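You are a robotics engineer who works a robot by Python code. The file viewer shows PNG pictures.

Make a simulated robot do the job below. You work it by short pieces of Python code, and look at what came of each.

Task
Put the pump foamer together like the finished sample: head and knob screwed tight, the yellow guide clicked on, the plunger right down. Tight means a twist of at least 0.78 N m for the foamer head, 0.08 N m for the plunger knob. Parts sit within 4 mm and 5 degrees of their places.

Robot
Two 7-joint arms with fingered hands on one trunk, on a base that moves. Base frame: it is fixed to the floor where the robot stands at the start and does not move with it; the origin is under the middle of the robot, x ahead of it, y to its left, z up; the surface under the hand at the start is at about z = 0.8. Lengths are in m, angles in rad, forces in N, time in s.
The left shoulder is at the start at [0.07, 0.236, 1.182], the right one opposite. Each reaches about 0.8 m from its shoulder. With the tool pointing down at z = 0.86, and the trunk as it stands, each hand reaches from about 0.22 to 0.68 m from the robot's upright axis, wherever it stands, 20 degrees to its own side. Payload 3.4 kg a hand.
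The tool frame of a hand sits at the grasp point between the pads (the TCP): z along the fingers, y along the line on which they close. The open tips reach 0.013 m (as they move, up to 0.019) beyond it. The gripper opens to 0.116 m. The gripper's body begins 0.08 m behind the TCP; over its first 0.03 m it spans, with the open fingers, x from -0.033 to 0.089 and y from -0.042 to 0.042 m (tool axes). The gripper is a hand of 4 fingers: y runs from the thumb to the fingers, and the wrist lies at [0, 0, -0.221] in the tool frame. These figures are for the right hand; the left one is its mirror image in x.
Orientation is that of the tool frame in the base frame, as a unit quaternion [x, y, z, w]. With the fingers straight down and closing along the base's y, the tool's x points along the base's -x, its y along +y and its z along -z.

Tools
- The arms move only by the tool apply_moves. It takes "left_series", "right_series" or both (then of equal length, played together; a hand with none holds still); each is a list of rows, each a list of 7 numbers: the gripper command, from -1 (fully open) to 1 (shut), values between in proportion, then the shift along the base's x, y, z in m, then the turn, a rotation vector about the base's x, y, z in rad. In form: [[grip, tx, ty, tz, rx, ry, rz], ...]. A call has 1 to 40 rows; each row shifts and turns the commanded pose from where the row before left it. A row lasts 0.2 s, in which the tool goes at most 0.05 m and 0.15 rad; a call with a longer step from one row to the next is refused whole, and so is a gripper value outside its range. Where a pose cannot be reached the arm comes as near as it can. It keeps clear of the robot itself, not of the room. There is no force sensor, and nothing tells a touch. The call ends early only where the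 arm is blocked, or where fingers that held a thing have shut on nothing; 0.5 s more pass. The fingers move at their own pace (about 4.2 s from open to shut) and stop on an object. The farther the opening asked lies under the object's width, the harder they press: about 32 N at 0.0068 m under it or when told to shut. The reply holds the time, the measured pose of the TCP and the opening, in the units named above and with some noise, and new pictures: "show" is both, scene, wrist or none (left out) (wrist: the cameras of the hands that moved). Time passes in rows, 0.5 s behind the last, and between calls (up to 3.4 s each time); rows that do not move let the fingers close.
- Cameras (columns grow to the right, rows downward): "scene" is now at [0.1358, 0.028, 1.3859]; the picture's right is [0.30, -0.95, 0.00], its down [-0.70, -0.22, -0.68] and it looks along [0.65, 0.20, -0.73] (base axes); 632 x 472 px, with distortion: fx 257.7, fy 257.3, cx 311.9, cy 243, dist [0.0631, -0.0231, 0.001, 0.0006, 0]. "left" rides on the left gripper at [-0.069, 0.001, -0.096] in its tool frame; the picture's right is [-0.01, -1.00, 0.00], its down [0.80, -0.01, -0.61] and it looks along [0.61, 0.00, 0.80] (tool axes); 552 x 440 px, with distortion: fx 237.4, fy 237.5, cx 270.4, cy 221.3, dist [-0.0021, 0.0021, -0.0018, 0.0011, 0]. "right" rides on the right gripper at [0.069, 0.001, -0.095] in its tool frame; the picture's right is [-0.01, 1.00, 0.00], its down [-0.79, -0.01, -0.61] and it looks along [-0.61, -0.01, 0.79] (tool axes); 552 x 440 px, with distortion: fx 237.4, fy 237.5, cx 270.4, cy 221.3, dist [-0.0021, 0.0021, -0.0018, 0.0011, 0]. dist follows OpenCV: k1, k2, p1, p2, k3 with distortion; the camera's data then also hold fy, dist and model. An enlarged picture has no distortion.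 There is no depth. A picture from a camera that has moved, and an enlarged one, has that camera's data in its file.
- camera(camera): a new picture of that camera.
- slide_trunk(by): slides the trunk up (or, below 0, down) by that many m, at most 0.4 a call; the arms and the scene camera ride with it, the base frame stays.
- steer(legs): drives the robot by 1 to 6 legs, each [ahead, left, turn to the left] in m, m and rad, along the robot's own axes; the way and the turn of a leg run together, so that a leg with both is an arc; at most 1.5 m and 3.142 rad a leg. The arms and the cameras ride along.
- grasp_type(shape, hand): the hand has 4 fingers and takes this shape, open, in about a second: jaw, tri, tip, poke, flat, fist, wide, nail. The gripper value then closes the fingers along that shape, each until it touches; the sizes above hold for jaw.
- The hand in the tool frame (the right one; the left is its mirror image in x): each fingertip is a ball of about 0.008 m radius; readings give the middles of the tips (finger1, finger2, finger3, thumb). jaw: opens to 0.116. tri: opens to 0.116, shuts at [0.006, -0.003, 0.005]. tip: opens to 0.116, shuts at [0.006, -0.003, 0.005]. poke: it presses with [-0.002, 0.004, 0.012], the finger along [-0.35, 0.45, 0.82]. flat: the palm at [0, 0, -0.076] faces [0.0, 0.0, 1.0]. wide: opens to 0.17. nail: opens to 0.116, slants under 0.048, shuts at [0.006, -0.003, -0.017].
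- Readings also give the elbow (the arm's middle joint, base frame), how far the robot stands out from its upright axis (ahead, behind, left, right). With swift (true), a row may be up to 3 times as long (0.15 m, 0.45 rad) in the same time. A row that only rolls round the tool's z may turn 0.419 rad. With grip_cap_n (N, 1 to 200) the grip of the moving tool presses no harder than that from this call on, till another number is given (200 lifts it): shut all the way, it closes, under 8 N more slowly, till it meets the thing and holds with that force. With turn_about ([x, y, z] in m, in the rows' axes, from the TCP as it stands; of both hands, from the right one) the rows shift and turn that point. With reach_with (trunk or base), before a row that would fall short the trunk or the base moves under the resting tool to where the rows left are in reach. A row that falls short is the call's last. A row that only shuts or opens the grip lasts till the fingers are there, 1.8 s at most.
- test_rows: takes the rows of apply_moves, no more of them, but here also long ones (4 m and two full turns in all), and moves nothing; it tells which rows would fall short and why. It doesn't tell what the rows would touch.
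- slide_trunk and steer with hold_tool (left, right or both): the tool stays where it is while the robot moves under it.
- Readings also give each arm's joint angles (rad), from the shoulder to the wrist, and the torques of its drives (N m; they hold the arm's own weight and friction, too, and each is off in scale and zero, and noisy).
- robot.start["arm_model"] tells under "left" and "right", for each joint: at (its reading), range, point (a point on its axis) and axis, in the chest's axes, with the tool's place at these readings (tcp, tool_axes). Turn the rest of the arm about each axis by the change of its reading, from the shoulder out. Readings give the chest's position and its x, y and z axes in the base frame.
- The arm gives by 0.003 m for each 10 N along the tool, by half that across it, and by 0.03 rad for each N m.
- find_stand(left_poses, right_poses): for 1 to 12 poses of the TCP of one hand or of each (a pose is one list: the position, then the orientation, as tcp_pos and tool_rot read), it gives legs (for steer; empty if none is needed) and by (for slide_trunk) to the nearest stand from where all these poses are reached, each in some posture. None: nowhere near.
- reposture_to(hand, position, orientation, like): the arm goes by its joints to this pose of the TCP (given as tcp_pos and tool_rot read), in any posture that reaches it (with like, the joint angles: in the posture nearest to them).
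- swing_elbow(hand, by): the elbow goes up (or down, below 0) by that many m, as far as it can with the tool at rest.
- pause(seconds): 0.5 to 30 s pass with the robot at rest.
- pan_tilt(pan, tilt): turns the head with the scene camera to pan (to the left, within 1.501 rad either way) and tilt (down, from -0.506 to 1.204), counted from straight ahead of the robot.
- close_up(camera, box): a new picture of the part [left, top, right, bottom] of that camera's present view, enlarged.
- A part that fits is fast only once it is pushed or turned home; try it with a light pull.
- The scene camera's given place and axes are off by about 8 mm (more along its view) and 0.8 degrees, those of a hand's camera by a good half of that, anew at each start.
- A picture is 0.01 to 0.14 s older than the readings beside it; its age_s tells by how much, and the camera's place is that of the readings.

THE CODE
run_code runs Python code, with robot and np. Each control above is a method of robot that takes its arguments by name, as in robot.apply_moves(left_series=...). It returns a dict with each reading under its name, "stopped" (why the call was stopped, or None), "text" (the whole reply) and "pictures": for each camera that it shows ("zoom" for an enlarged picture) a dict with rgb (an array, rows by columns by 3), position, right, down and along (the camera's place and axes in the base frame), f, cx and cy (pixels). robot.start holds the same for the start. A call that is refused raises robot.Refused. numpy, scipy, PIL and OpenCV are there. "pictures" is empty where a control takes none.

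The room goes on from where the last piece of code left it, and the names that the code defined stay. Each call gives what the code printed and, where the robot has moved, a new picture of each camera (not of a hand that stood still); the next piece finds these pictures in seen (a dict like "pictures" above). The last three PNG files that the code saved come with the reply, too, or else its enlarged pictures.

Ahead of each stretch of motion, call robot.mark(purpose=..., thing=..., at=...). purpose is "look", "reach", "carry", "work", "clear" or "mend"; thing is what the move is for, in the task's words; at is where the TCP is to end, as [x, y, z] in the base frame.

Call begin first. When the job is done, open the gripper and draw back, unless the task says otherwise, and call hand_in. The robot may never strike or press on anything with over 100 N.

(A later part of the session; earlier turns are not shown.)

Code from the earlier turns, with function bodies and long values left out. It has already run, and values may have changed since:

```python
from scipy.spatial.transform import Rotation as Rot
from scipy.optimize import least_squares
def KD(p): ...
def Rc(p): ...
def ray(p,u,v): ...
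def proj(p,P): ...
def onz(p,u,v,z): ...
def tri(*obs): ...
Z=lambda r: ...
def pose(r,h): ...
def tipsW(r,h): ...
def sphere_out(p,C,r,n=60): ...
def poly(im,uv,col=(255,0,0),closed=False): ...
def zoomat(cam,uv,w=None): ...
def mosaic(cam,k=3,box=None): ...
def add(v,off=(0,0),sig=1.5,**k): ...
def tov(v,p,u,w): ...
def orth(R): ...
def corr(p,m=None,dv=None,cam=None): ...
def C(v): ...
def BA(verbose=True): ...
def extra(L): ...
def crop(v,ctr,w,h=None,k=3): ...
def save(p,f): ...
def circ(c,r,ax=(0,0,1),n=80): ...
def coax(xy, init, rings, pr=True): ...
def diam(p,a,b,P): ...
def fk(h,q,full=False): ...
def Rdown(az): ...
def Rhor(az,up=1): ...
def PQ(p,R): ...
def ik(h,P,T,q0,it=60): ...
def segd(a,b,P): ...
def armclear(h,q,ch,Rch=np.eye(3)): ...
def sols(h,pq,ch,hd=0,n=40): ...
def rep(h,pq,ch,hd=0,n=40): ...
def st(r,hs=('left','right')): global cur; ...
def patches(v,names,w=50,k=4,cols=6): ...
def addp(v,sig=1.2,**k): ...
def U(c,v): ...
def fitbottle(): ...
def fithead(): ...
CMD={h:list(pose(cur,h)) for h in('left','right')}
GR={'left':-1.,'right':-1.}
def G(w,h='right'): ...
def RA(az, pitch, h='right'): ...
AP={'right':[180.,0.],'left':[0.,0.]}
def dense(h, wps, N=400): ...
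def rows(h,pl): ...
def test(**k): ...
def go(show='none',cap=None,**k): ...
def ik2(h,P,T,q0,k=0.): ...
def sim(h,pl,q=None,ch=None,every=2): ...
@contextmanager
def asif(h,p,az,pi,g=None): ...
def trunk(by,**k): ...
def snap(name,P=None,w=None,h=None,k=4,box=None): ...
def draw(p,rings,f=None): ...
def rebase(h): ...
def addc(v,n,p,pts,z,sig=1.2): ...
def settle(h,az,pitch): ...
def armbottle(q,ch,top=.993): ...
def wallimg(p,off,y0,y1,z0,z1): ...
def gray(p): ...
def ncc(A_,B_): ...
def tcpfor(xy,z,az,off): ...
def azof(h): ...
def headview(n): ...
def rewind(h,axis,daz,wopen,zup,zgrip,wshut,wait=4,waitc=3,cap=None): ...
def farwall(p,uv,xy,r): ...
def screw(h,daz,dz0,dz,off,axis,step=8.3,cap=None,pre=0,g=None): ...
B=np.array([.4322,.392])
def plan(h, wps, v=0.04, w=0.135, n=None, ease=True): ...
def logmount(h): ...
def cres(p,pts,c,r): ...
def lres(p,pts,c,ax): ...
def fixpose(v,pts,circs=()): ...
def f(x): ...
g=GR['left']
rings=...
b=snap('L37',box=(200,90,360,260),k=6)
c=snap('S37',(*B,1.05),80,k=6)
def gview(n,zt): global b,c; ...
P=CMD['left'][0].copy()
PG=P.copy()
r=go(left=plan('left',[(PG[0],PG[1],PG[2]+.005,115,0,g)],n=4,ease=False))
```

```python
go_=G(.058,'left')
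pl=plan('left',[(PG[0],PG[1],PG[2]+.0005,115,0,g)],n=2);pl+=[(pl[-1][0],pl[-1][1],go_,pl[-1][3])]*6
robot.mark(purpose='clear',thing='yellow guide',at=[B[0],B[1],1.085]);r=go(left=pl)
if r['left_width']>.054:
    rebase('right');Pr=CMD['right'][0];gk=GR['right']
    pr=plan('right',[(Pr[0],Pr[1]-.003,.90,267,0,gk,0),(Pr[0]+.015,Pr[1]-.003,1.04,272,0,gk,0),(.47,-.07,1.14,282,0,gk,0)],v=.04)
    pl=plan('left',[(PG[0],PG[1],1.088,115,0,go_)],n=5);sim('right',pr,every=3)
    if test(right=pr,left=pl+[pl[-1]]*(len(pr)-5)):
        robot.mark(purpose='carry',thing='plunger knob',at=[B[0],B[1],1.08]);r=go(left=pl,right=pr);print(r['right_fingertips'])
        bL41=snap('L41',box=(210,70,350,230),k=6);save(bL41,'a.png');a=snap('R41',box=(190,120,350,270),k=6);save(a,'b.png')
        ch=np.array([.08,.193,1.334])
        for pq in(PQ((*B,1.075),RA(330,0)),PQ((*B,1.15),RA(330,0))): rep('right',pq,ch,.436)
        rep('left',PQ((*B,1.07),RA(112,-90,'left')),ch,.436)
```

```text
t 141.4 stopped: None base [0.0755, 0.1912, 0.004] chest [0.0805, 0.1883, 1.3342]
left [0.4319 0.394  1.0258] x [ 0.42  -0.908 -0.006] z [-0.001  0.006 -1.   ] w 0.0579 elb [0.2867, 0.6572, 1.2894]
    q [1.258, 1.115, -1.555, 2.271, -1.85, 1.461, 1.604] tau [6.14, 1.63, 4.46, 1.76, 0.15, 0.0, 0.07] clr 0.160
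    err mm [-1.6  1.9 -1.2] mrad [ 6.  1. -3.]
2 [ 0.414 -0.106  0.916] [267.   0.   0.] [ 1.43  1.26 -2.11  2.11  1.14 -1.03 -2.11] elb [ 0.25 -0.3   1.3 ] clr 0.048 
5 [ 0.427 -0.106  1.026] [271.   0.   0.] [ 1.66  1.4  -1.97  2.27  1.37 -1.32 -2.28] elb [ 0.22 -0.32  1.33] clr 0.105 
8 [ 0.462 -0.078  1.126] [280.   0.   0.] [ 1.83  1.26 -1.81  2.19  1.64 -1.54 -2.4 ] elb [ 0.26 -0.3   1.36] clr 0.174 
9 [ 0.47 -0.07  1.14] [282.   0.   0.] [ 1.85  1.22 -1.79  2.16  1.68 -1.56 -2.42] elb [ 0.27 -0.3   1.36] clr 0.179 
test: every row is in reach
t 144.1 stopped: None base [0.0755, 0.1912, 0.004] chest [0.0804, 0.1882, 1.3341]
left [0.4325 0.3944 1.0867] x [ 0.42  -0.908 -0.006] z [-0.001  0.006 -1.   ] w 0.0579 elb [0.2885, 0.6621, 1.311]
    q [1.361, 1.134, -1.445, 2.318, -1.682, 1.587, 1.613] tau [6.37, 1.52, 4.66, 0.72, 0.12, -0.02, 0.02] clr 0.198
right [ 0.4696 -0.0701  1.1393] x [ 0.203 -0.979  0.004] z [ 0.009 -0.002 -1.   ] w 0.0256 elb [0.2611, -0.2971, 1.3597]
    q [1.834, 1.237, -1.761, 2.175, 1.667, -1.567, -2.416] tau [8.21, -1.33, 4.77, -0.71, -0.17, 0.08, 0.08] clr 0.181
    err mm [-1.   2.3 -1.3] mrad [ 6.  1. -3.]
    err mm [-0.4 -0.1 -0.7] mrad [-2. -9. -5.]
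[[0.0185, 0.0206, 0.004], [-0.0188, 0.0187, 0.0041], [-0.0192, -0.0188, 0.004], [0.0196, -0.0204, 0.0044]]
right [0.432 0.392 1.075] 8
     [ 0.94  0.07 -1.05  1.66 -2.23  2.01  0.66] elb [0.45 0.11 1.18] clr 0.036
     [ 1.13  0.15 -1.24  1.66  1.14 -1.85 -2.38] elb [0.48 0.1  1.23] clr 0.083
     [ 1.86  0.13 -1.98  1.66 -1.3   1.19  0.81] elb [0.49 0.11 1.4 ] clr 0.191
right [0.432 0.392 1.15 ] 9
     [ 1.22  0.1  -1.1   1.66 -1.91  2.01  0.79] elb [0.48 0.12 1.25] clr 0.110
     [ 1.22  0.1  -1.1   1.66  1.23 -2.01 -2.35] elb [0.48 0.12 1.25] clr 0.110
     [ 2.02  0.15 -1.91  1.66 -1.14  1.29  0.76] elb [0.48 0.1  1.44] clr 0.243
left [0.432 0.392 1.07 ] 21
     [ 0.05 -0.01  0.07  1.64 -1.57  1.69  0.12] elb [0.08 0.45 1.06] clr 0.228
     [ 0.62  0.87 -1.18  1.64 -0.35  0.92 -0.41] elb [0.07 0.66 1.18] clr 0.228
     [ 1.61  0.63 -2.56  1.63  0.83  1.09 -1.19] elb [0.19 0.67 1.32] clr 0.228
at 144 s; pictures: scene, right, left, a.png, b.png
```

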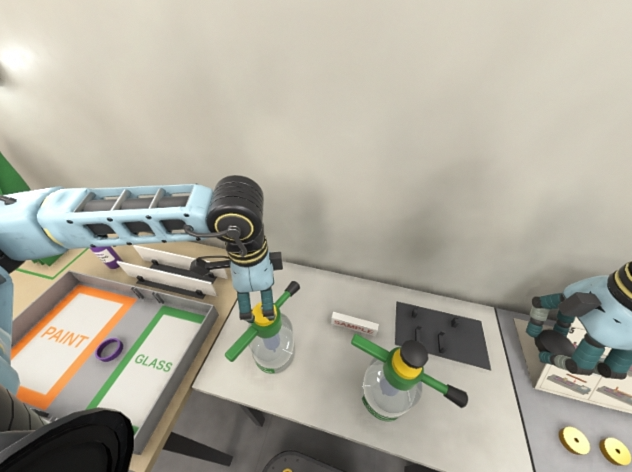

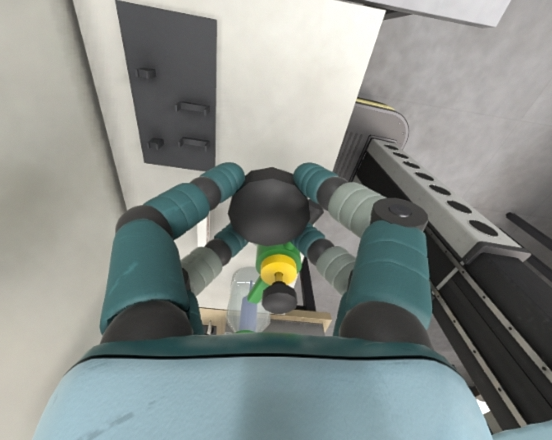

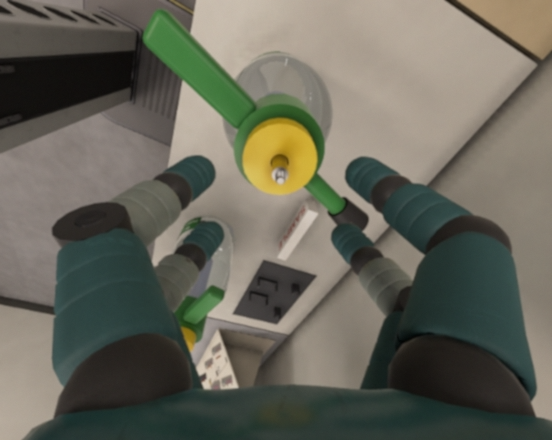

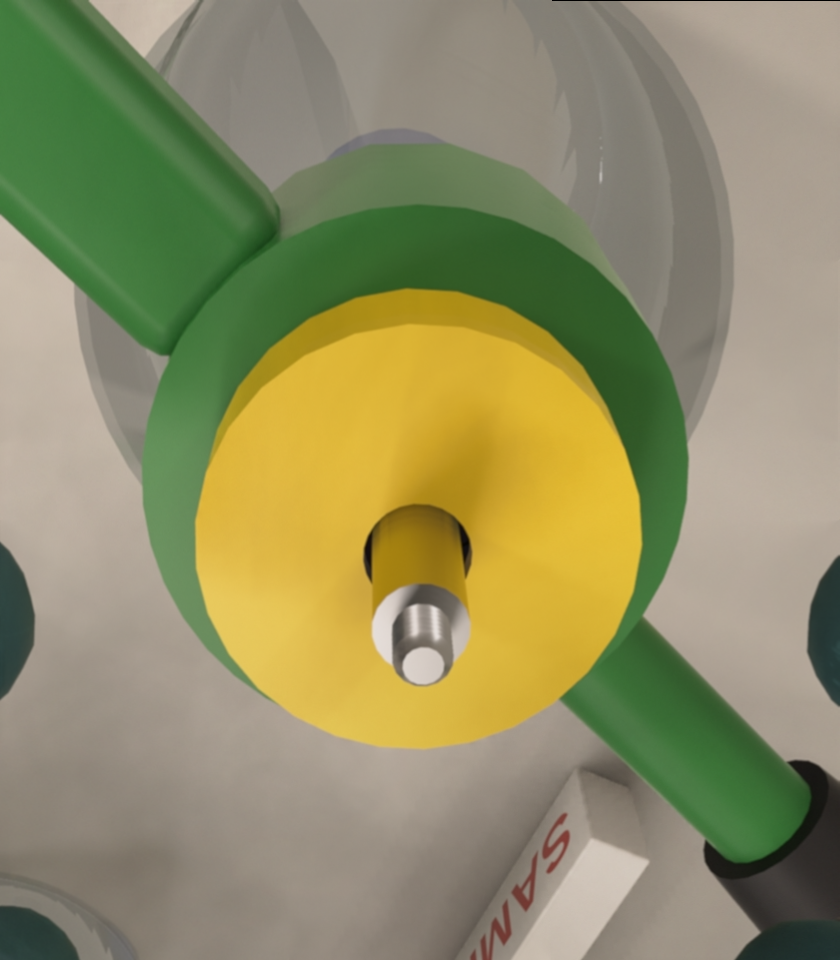

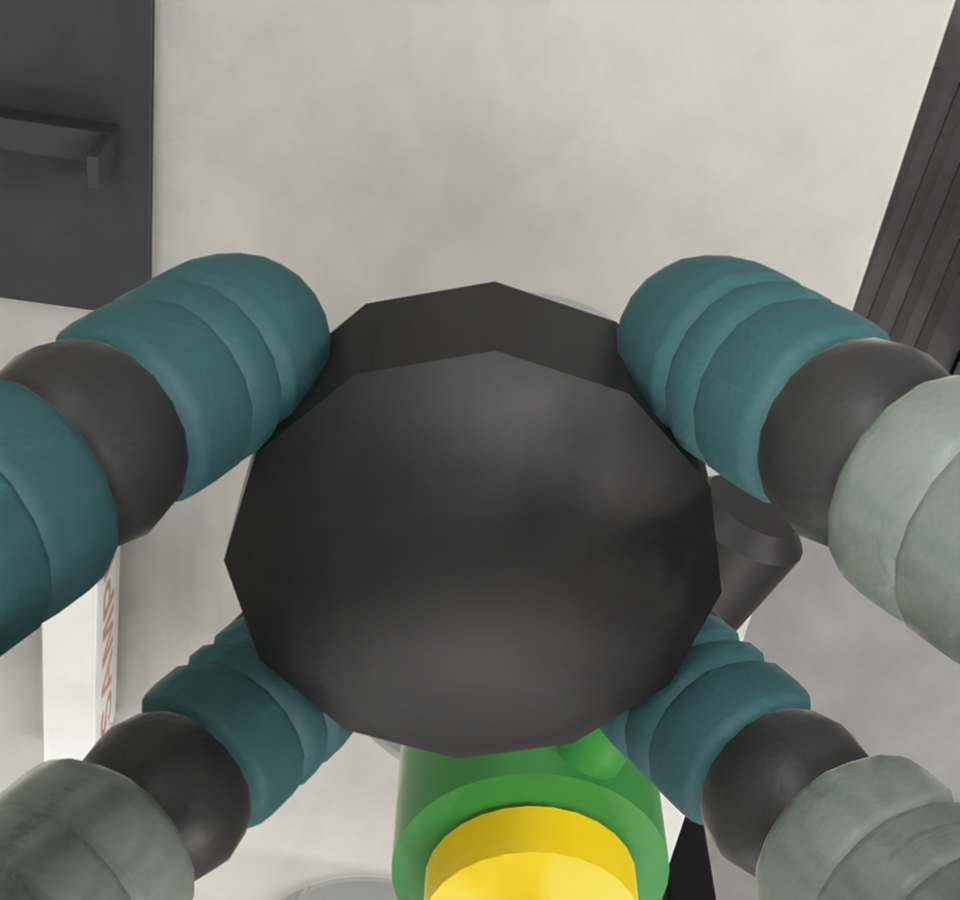

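```python
def knobfit(p,top,bot,r):
    P,R=pose(r,'right')
    def f(x):
        Rk=Rot.from_rotvec(x[3:6]).as_matrix();o=[]
        for pts,dz in((top,0),(bot,x[6])):
            for i,uv in pts.items():
                t=np.radians(30*i);o+=list(proj(p,P+R@(x[:3]+Rk@[.022*np.cos(t),.022*np.sin(t),dz]))[0]-uv)
        return o
    so=least_squares(f,[0,0,0,0,0,0,.014],x_scale=.001);print('knob in tool',so.x,'rms px %.1f'%np.sqrt(np.mean(so.fun**2)));return so.x
KF=knobfit(a,{0:(495,351),1:(630,393),3:(721,591),6:(460,758),8:(258,655),9:(224,562),11:(355,375)},{0:(495,282),11:(365,304)},cur)
print(tri((bL41,423,665),(snap('S41',(*B,1.04),80,k=6),*proj(C('S41'),(*B,1.0547))[0])),onz(bL41,423,665,1.055),onz(bL41,417.5,554,1.029))
r=st(robot.steer(legs=[[0,0,.436]]));settle('left',140,0);settle('right',307,0);settle('left',azof('left'),0);settle('right',azof('right'),0);print(AP)
fL=np.array([np.cos(np.radians(112)),np.sin(np.radians(112))])
pl=plan('left',[(*(B+.12*fL),1.072,112,-90,G(.036,'left'),0)]);sim('left',pl,every=3)
pr=plan('right',[(.50,.28,1.135,335,0,gk,0),(*B,1.10,356,0,gk,0)],n=len(pl));sim('right',pr,every=3);test(left=pl,right=pr)
```

```text
knob in tool [ 0.0009 -0.0002 -0.0042 -0.0027  0.0133  0.0863  0.0126] rms px 1.2
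(array([0.4348, 0.3939, 1.0494]), [0.0001, 0.0001]) [0.4335 0.3963 1.055 ] [0.4334 0.3967 1.029 ]
t 146.6 stopped: None base [0.0768, 0.1873, 0.432] chest [0.0804, 0.1912, 1.335]
left [0.314 0.523 1.086] x [ 0.766 -0.643 -0.003] z [-0.001  0.003 -1.   ] w 0.0579 elb [0.0685, 0.7078, 1.3069]
    q [1.361, 1.134, -1.445, 2.318, -1.684, 1.585, 1.613] tau [6.05, 1.31, 4.55, 0.9, 0.1, 0.0, 0.06] clr 0.326
right [0.5429 0.1207 1.1406] x [ 0.594 -0.805  0.002] z [ 0.005  0.002 -1.   ] w 0.0256 elb [0.4491, -0.1727, 1.3583]
    q [1.834, 1.239, -1.761, 2.175, 1.667, -1.567, -2.417] tau [8.29, -1.87, 4.71, -0.72, -0.12, -0.01, 0.08] clr 0.140
{'right': [np.float64(306.40859834102645), 0], 'left': [np.float64(140.01429979137637), 0]}
2 [0.328 0.519 1.083] [135. -17.   0.] [ 1.27  1.35 -1.41  2.35 -1.64  1.23  1.33] elb [0.01 0.7  1.31] clr 0.339 
5 [0.345 0.515 1.08 ] [128. -38.   0.] [ 1.16  1.49 -1.44  2.26 -1.32  0.84  0.8 ] elb [-0.03  0.7   1.32] clr 0.351 
8 [0.362 0.51  1.077] [122. -59.   0.] [ 1.02  1.44 -1.47  2.02 -0.68  0.76  0.04] elb [-0.02  0.7   1.31] clr 0.355 
11 [0.379 0.506 1.074] [115. -80.   0.] [ 0.86  1.24 -1.43  1.69 -0.23  1.03 -0.46] elb [0.02 0.7  1.26] clr 0.350 
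13 [0.387 0.503 1.072] [112. -90.   0.] [ 0.81  1.09 -1.41  1.49 -0.11  1.22 -0.57] elb [0.05 0.69 1.23] clr 0.344 
2 [0.532 0.178 1.14 ] [317.   0.   0.] [ 1.81  1.01 -1.75  2.09  1.69 -1.53 -2.45] elb [ 0.48 -0.12  1.37] clr 0.147 
5 [0.513 0.245 1.137] [329.   0.   0.] [ 1.78  0.77 -1.73  1.99  1.71 -1.5  -2.52] elb [ 0.51 -0.06  1.38] clr 0.167 
8 [0.487 0.309 1.131] [340.   0.   0.] [ 1.75  0.53 -1.71  1.86  1.71 -1.48 -2.62] elb [0.51 0.01 1.38] clr 0.191 
11 [0.452 0.366 1.112] [351.   0.   0.] [ 1.7   0.3  -1.71  1.73  1.68 -1.45 -2.71] elb [0.51 0.07 1.37] clr 0.201 
13 [0.432 0.392 1.1  ] [356.   0.   0.] [ 1.68  0.19 -1.72  1.66  1.66 -1.44 -2.75] elb [0.5  0.1  1.36] clr 0.203 
test: every row is in reach
at 147 s; pictures: scene, right, left, 723_zoom.png, 724_zoom.png
```

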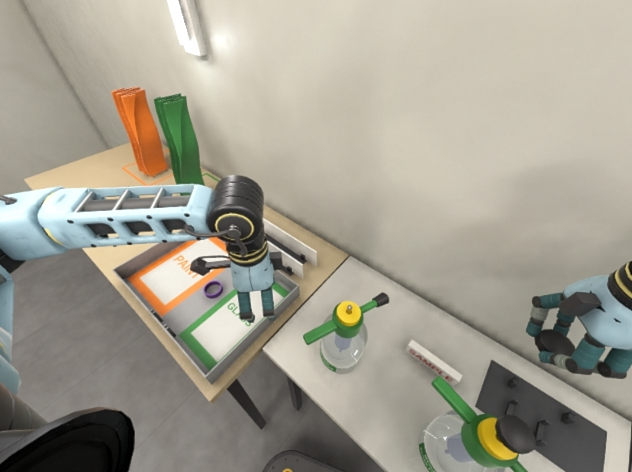

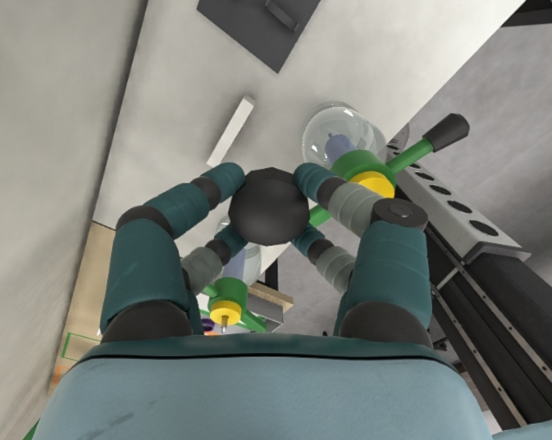

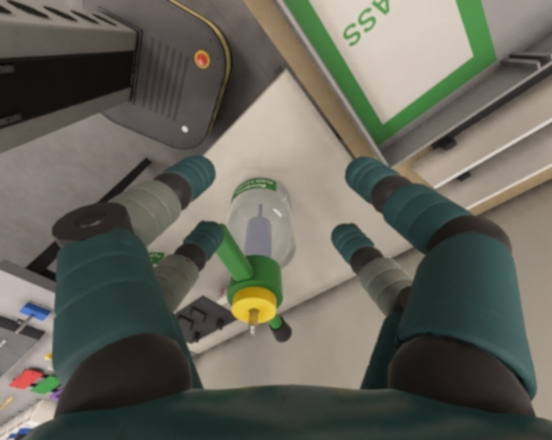

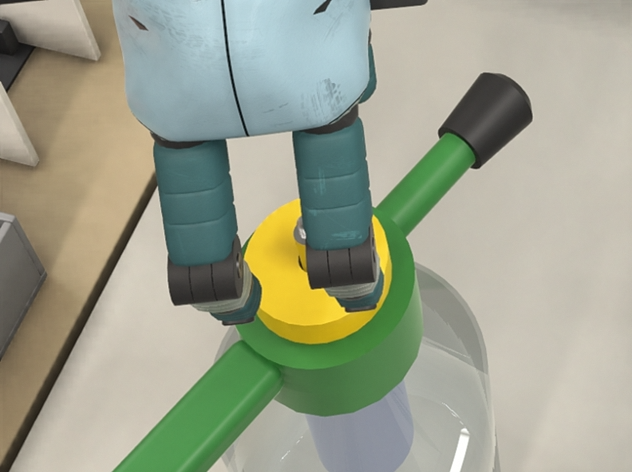

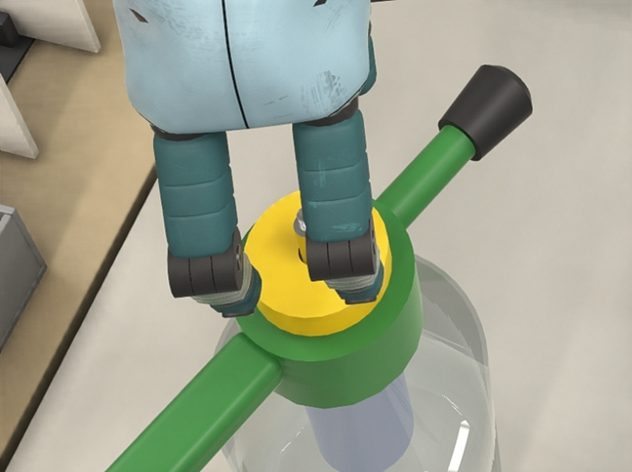

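```python
TP=(*B,1.045)
c=crop(snap('S42',TP,60,k=6),TP,200,k=2.5);b=crop(snap('L42',TP,60,k=6),TP,250,k=2);a=crop(snap('R42',TP,60,k=6),TP,200,k=2.5)
save(np.hstack([c['rgb'],b['rgb'],a['rgb']]),'a.png');logmount('left');logmount('right')
```

```text
mount left [-0.0714  0.0005 -0.0969 -0.5063  0.5124 -1.5167]
mount right [ 0.0695  0.0013 -0.0954 -0.5095 -0.514   1.5134]
at 147 s; pictures: a.png
```

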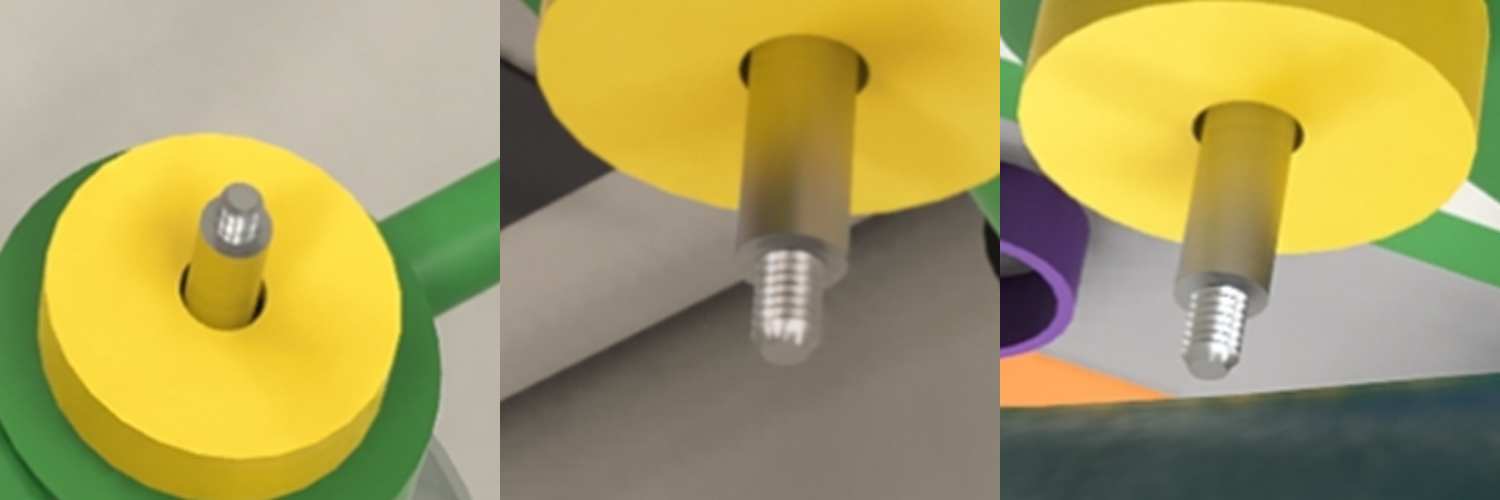

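```python
TIP,e1=tri((c,240,198),(b,286,351),(a,209,369));print(TIP,e1,tri((c,237,226),(b,292,265),(a,222,294)),tri((c,223,292),(b,304,71),(a,248,131)))
if np.linalg.norm(TIP-[.4325,.3945,1.055])<.004:
    B=TIP[:2].copy();KO=np.array([.001,0,0])
    pl=plan('left',[(*(B+.11*fL),1.072,112,-90,G(.036,'left'),0)])
    pr=plan('right',[(.50,.28,1.135,335,0,gk,0),(B[0]+.003,B[1]-.008,1.105,358,0,gk,0),(B[0]-.001,B[1],1.085,362,0,gk,0)],n=len(pl))
    if test(left=pl,right=pr):
        r=go(left=pl,right=pr);logmount('left');logmount('right')
        def kview(n,z=1.06):
            global a,b,c
            TP=(*B,z);c=crop(snap('S%d'%n,TP,70,k=6),TP,300,k=2.4);b=crop(snap('L%d'%n,TP,80,k=6),TP,450,k=1.6);a=snap('R%d'%n,box=(190,90,350,270),k=6)
            save(np.hstack([c['rgb'],b['rgb']]),'a.png');save(a,'b.png')
        kview(43)
```

```text
[0.4326 0.3961 1.0556] [0.0009, 0.0007, 0.0007] (array([0.4329, 0.3957, 1.0477]), [0.0009, 0.0007, 0.0006]) (array([0.4329, 0.3958, 1.0289]), [0.001, 0.0006, 0.0008])
test: every row is in reach
t 151.0 stopped: None base [0.0768, 0.1873, 0.432] chest [0.08, 0.1914, 1.3345]
left [0.3924 0.4997 1.0727] x [-0.004 -0.001  1.   ] z [ 0.379 -0.925  0.001] w 0.0362 elb [0.0456, 0.6868, 1.2295]
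    q [0.805, 1.094, -1.396, 1.524, -0.115, 1.189, -0.572] tau [6.83, 4.54, 4.64, 2.05, 0.81, 0.4, 0.08] clr 0.337
right [0.4317 0.3944 1.0845] x [0.999 0.036 0.006] z [ 0.006  0.002 -1.   ] w 0.0256 elb [0.4966, 0.0983, 1.3525]
    q [1.653, 0.192, -1.735, 1.672, 1.63, -1.414, -2.843] tau [11.98, 0.13, 5.2, -0.9, -0.11, -0.03, 0.13] clr 0.198
    err mm [1.  1.7 0.7] mrad [ 1. -4.  5.]
    err mm [ 0.1 -1.7 -0.5] mrad [ 2. -6.  1.]
mount left [-0.0701  0.0015 -0.0969 -0.5117  0.5128 -1.5186]
mount right [ 0.0686  0.0002 -0.095  -0.5118 -0.5147  1.5179]
at 151 s; pictures: scene, right, left, a.png, b.png
```

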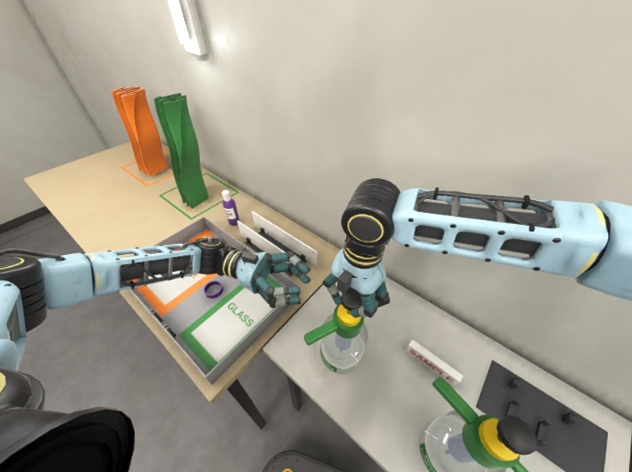

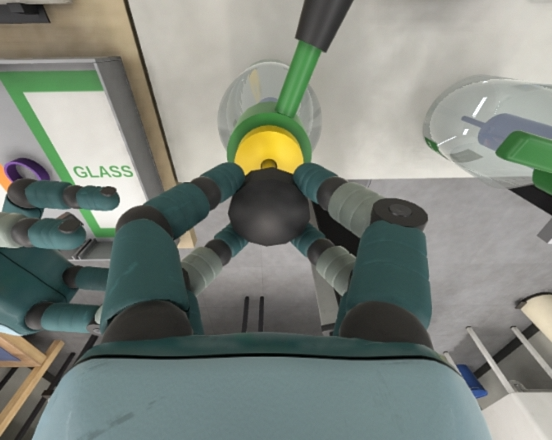

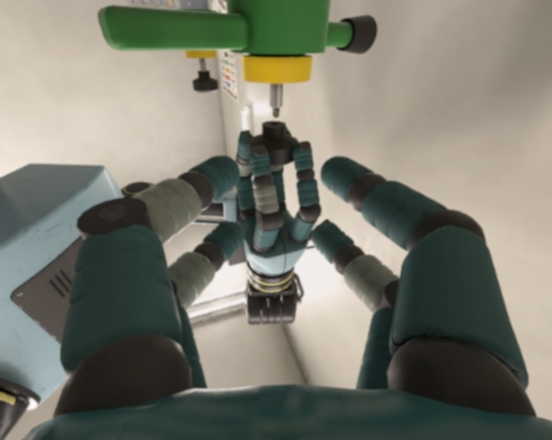

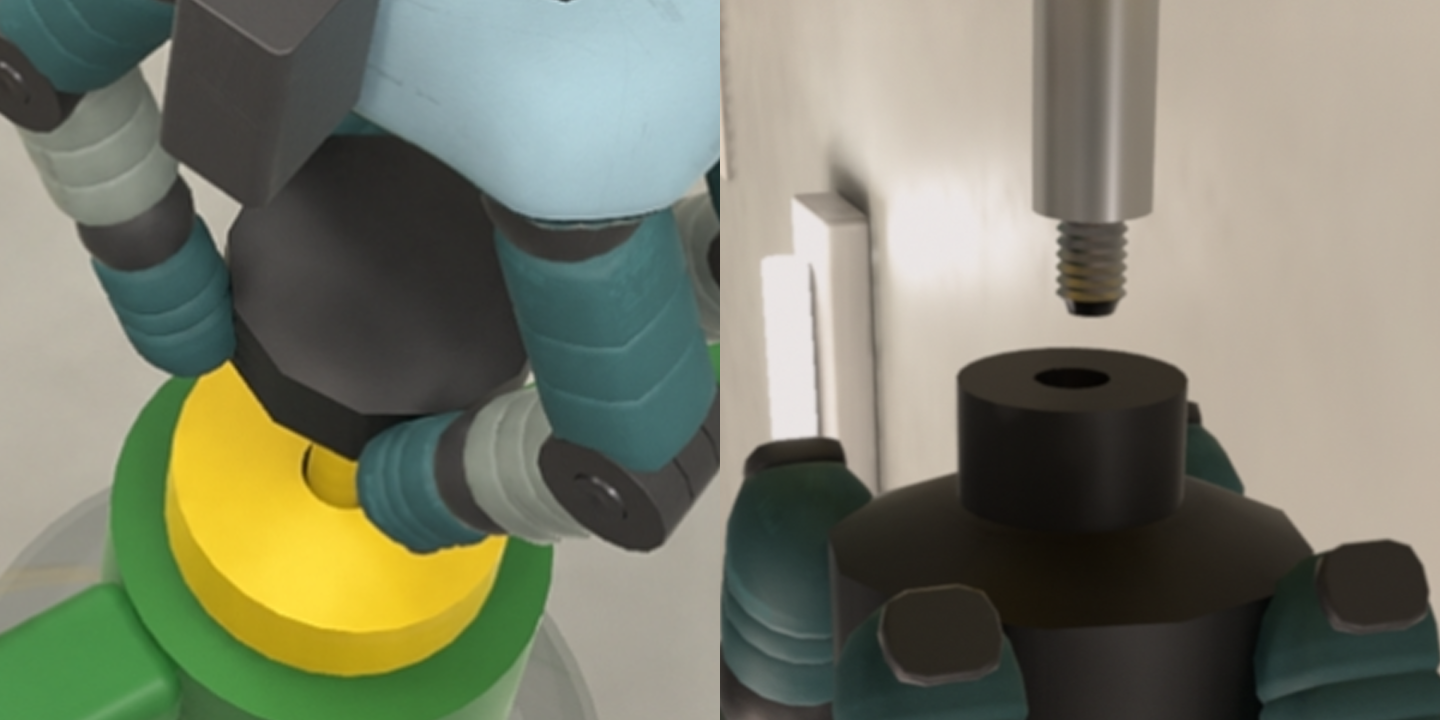

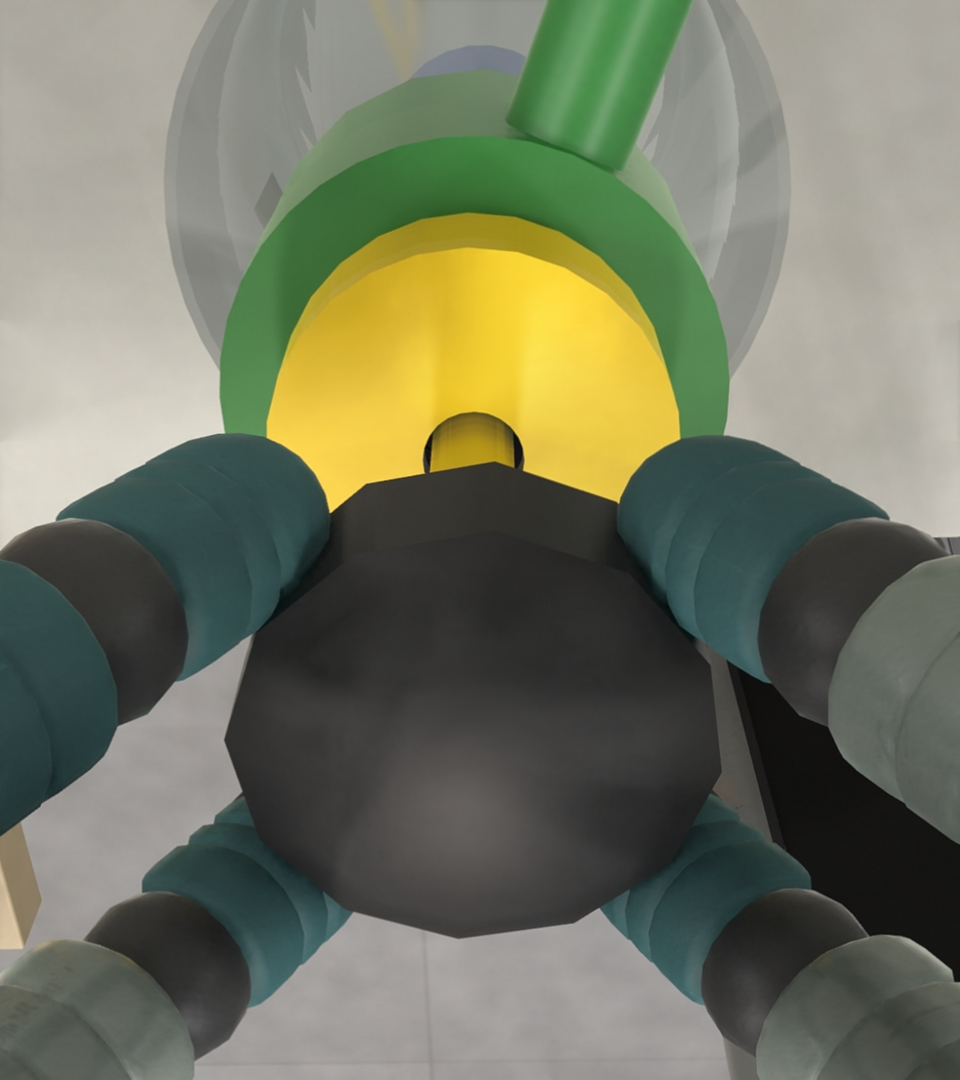

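```python
p,R=pose(cur,'right')
gh=onz(a,473.5,460,1.0289);kt=coax(B,dict(z=1.088),[('z',.022,a,[(495,531),(630,573),(721,771),(460,938),(258,835),(224,742),(355,555)])]);print(gh,kt)
e1=np.array([.925,.379]);e2=R[:2,1]
rodL=np.array([onz(b,372,311,1.0556)]);o,dd=ray(b,352,378);o2,d2=ray(b,371.5,311)
s1_=(np.arctan2(d2[1],d2[0])-np.arctan2(dd[1],dd[0]))*np.linalg.norm(B-o[:2]);s2_=(gh[:2]-[kt['x'],kt['y']])@e2
dxy=np.linalg.solve(np.array([e1,e2]),[s1_,s2_]);L_=np.linalg.norm(B-o[:2]);gap=L_*(dd[2]/np.linalg.norm(dd[:2])-d2[2]/np.linalg.norm(d2[:2]));print(s1_,s2_,dxy,gap)
if np.linalg.norm(dxy)<.0025 and .004<gap<.008:
    P=CMD['right'][0]+[*dxy,-(gap-.001)];r=go(right=plan('right',[(*P,362,0,gk,0)],n=2));kview(44)
```

```text
{'x': 0.4314, 'y': 0.3946, 'z': 1.0879} rms mm 0.06
[0.4331 0.3951 1.0289] {'x': 0.4314, 'y': 0.3946, 'z': 1.0879}
0.0015813511998613587 -0.0004217171489710763 [0.0015 0.0005] 0.005463510826660905
t 152.0 stopped: None base [0.0768, 0.1873, 0.432] chest [0.08, 0.1914, 1.3345]
right [0.4342 0.3945 1.0807] x [0.999 0.036 0.006] z [ 0.006  0.002 -1.   ] w 0.0256 elb [0.4978, 0.0967, 1.3487]
    q [1.646, 0.192, -1.74, 1.665, 1.623, -1.408, -2.85] tau [12.09, 0.41, 5.13, -0.51, -0.12, 0.01, 0.1] clr 0.195
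    err mm [ 1.1 -2.   0.2] mrad [ 2. -6.  1.]
at 152 s; pictures: scene, right, a.png, b.png
```

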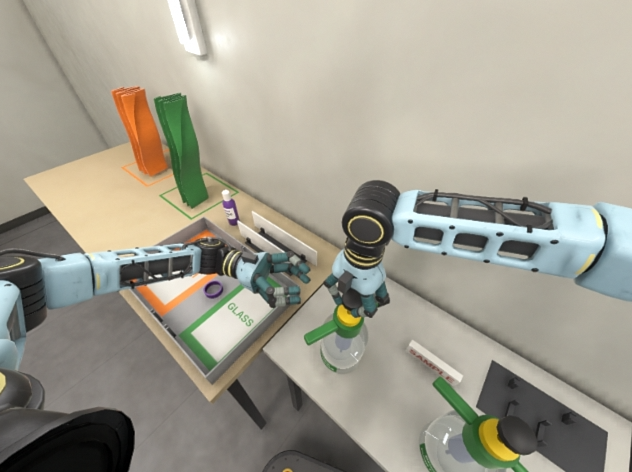

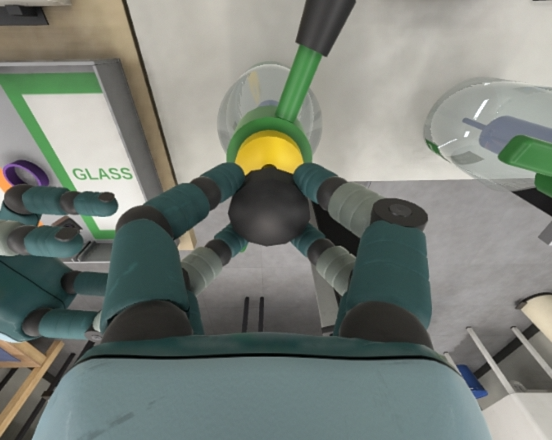

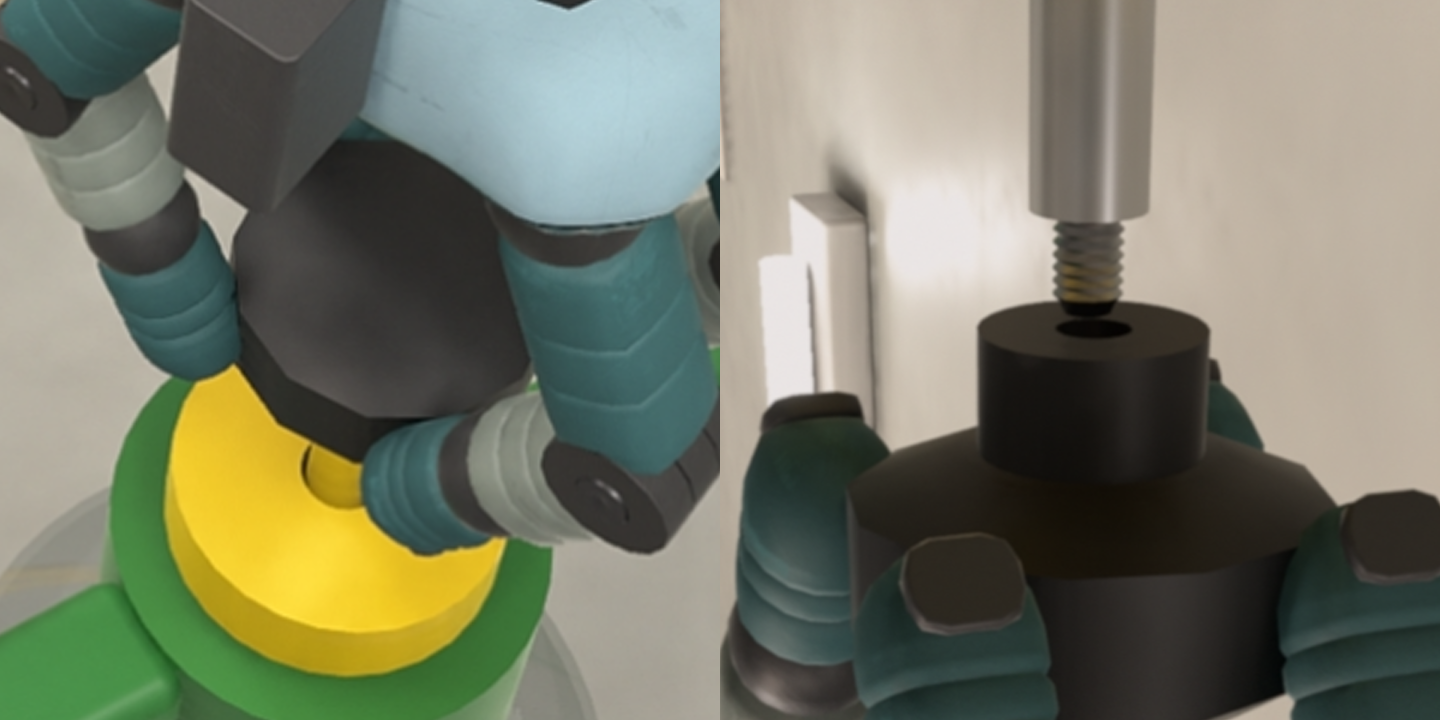

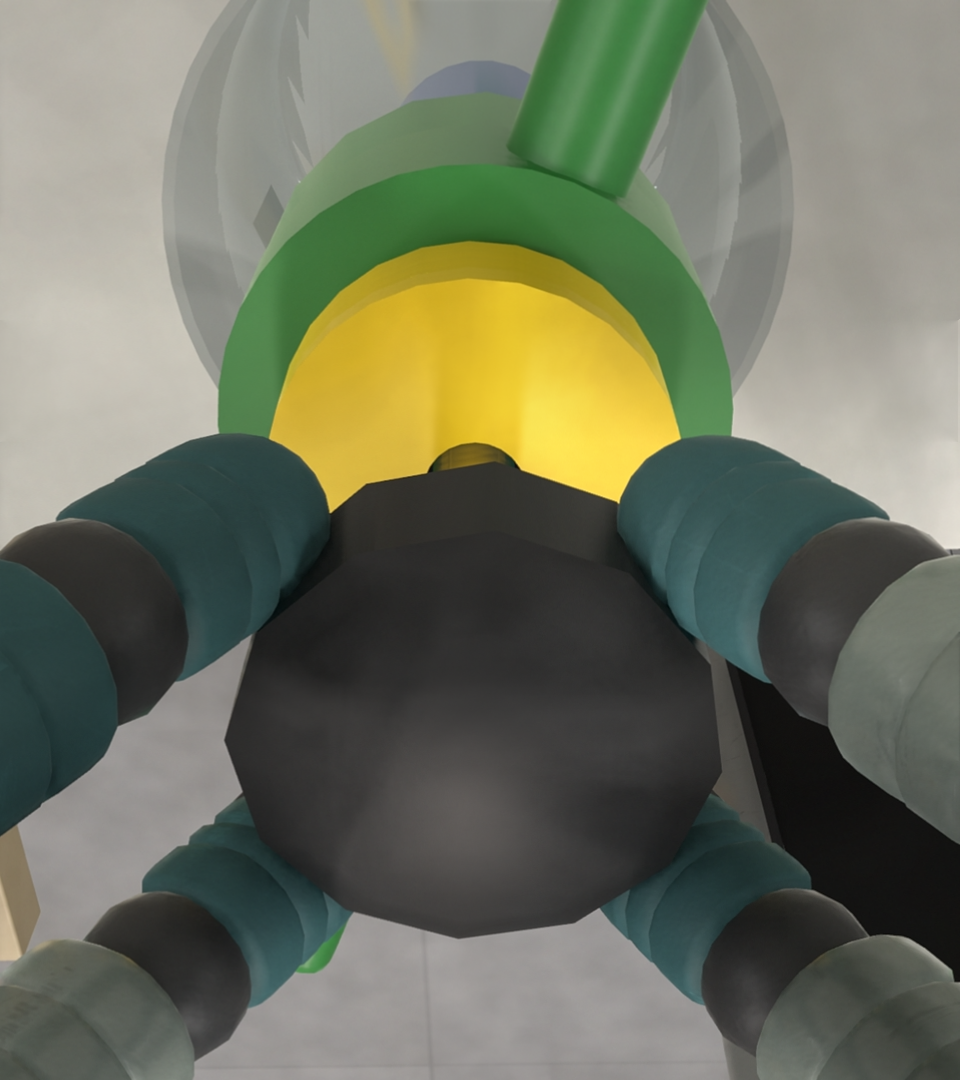

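```python
P=CMD['right'][0]+[-.0004,.0003,-.0058];r=go(right=plan('right',[(*P,362,0,gk,0)],n=3,ease=False));print(r['right_fingertips']);kview(45,1.05)
```

```text
t 153.3 stopped: None base [0.0768, 0.1873, 0.432] chest [0.08, 0.1915, 1.3345]
right [0.4341 0.3954 1.0737] x [0.999 0.036 0.004] z [ 0.004  0.    -1.   ] w 0.0256 elb [0.498, 0.0983, 1.3481]
    q [1.637, 0.188, -1.745, 1.66, 1.614, -1.401, -2.85] tau [12.19, 0.04, 5.51, -0.83, -0.18, 0.0, 0.1] clr 0.193
    err mm [ 1.4 -1.4 -1. ] mrad [ 0. -4.  1.]
[[0.0185, 0.0206, 0.004], [-0.0188, 0.0187, 0.0041], [-0.0192, -0.0188, 0.004], [0.0196, -0.0204, 0.0044]]
at 153 s; pictures: scene, right, a.png, b.png
```

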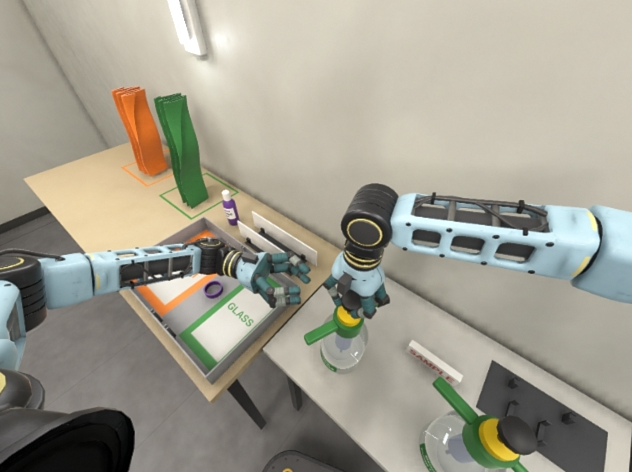

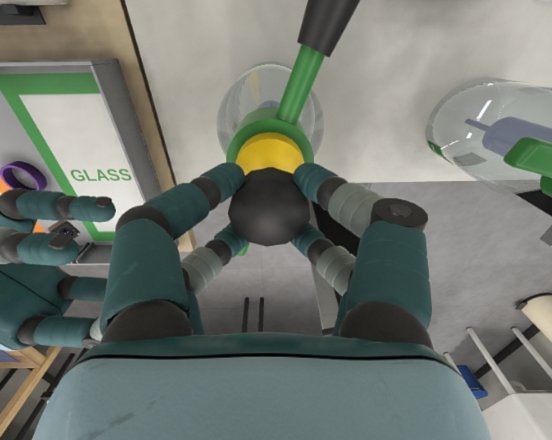

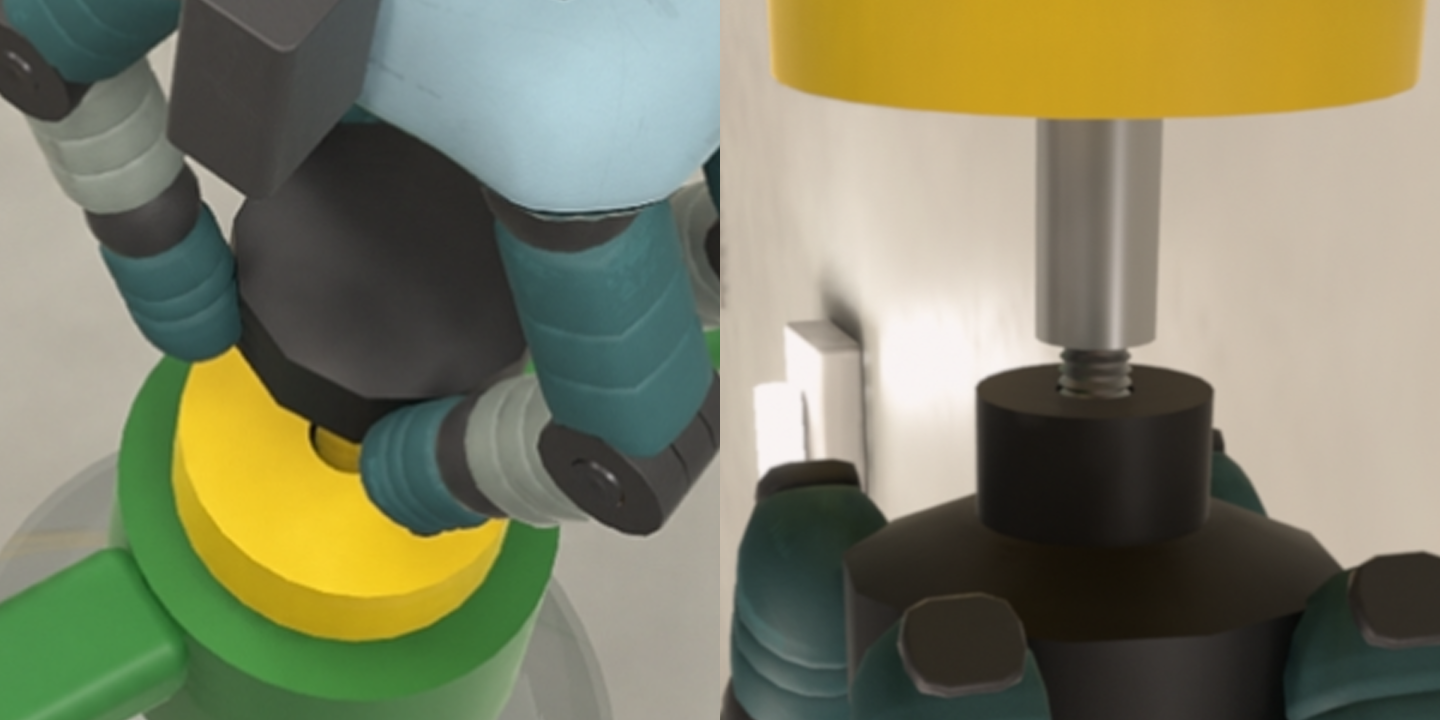

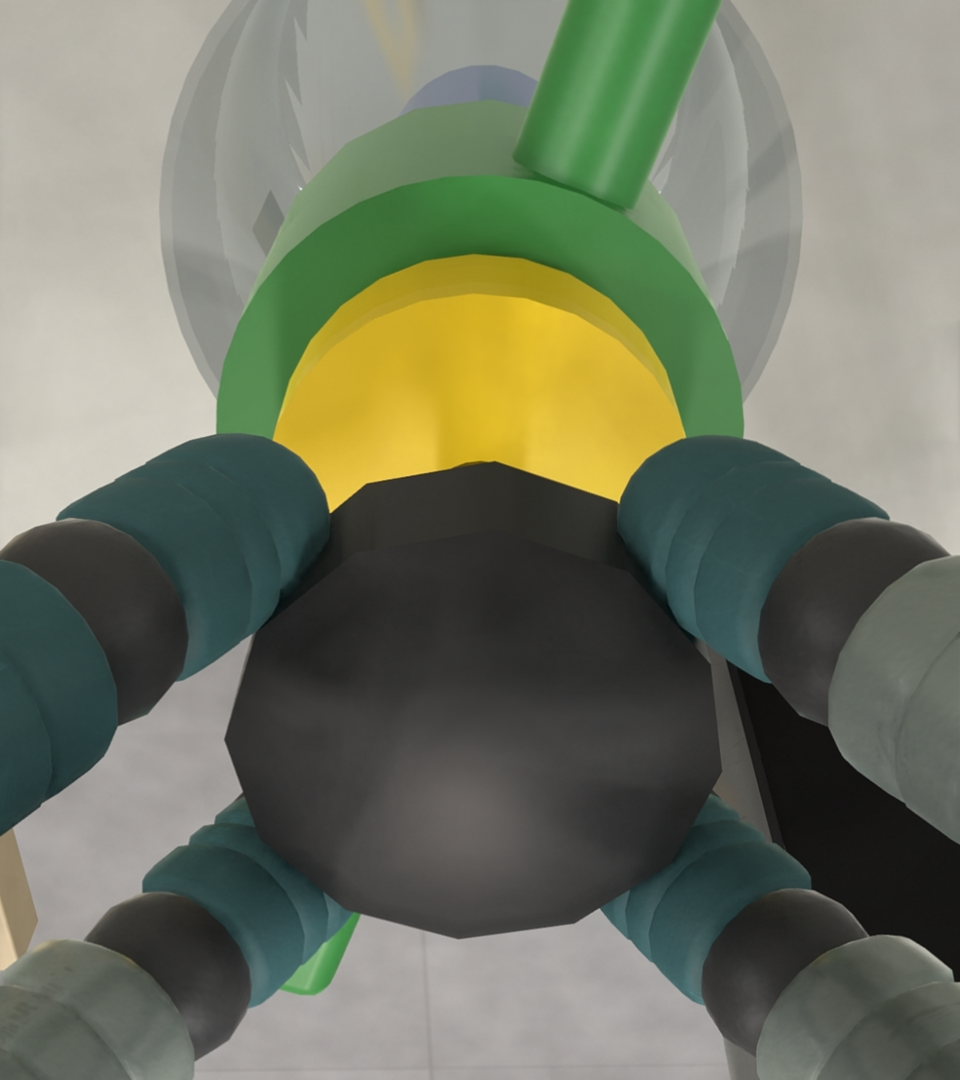

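```python
def roll(h,daz,step=15,pre=[],cap=None):
    az=AP[h][0];n=int(np.ceil(abs(daz)/step));P=pre[-1][0] if pre else CMD[h][0];g=pre[-1][2] if pre else GR[h]
    pl=pre+[(P,RA(az+daz*i/n,0,h),g,[az+daz*i/n,0,0]) for i in range(1,n+1)]
    r=go(cap=cap,**{h:pl});print('    az %.1f (asked %.1f)'%(azof(h),az+daz),r[h+'_fingertips']);return r
def lview(n,z=1.05):
    TP=(*B,z);return crop(snap('L%d'%n,TP,70,k=6),TP,300,k=2.2)['rgb']
robot.mark(purpose='work',thing='plunger knob',at=[B[0],B[1],1.07])
P=CMD['right'][0]+[-.0007,-.0002,-.004];r=go(right=plan('right',[(*P,362,0,gk,0)],n=2,ease=False));i1=lview(46)
r=roll('right',-150);i2=lview(47);save(np.hstack([i1,i2]),'a.png')
```

```text
t 154.3 stopped: None base [0.0768, 0.1873, 0.432] chest [0.0795, 0.193, 1.3336]
right [0.4312 0.3952 1.0736] x [0.999 0.036 0.006] z [ 0.006  0.002 -1.   ] w 0.0257 elb [0.4973, 0.1009, 1.3459]
    q [1.634, 0.187, -1.747, 1.662, 1.609, -1.4, -2.847] tau [9.44, -0.57, 2.44, -0.31, -0.06, 0.07, 0.11] clr 0.192
    err mm [-0.8 -1.4  2.9] mrad [ 2. -6.  1.]
t 157.0 stopped: None base [0.0768, 0.1873, 0.432] chest [0.0798, 0.1931, 1.3337]
right [0.4316 0.3951 1.0733] x [-0.843 -0.538 -0.   ] z [ 0.004 -0.005 -1.   ] w 0.0257 elb [0.4957, 0.1002, 1.3552]
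    q [1.663, 0.178, -1.778, 1.653, 1.646, -1.377, -0.244] tau [8.44, 0.08, 2.56, 0.11, 0.3, 0.15, 0.16] clr 0.192
    err mm [-0.4 -1.5  2.6] mrad [-5. -4.  9.]
    az 212.5 (asked 212.0) [[0.0185, 0.0206, 0.004], [-0.0188, 0.0187, 0.0041], [-0.0192, -0.0188, 0.004], [0.0196, -0.0204, 0.0044]]
at 157 s; pictures: scene, right, a.png
```

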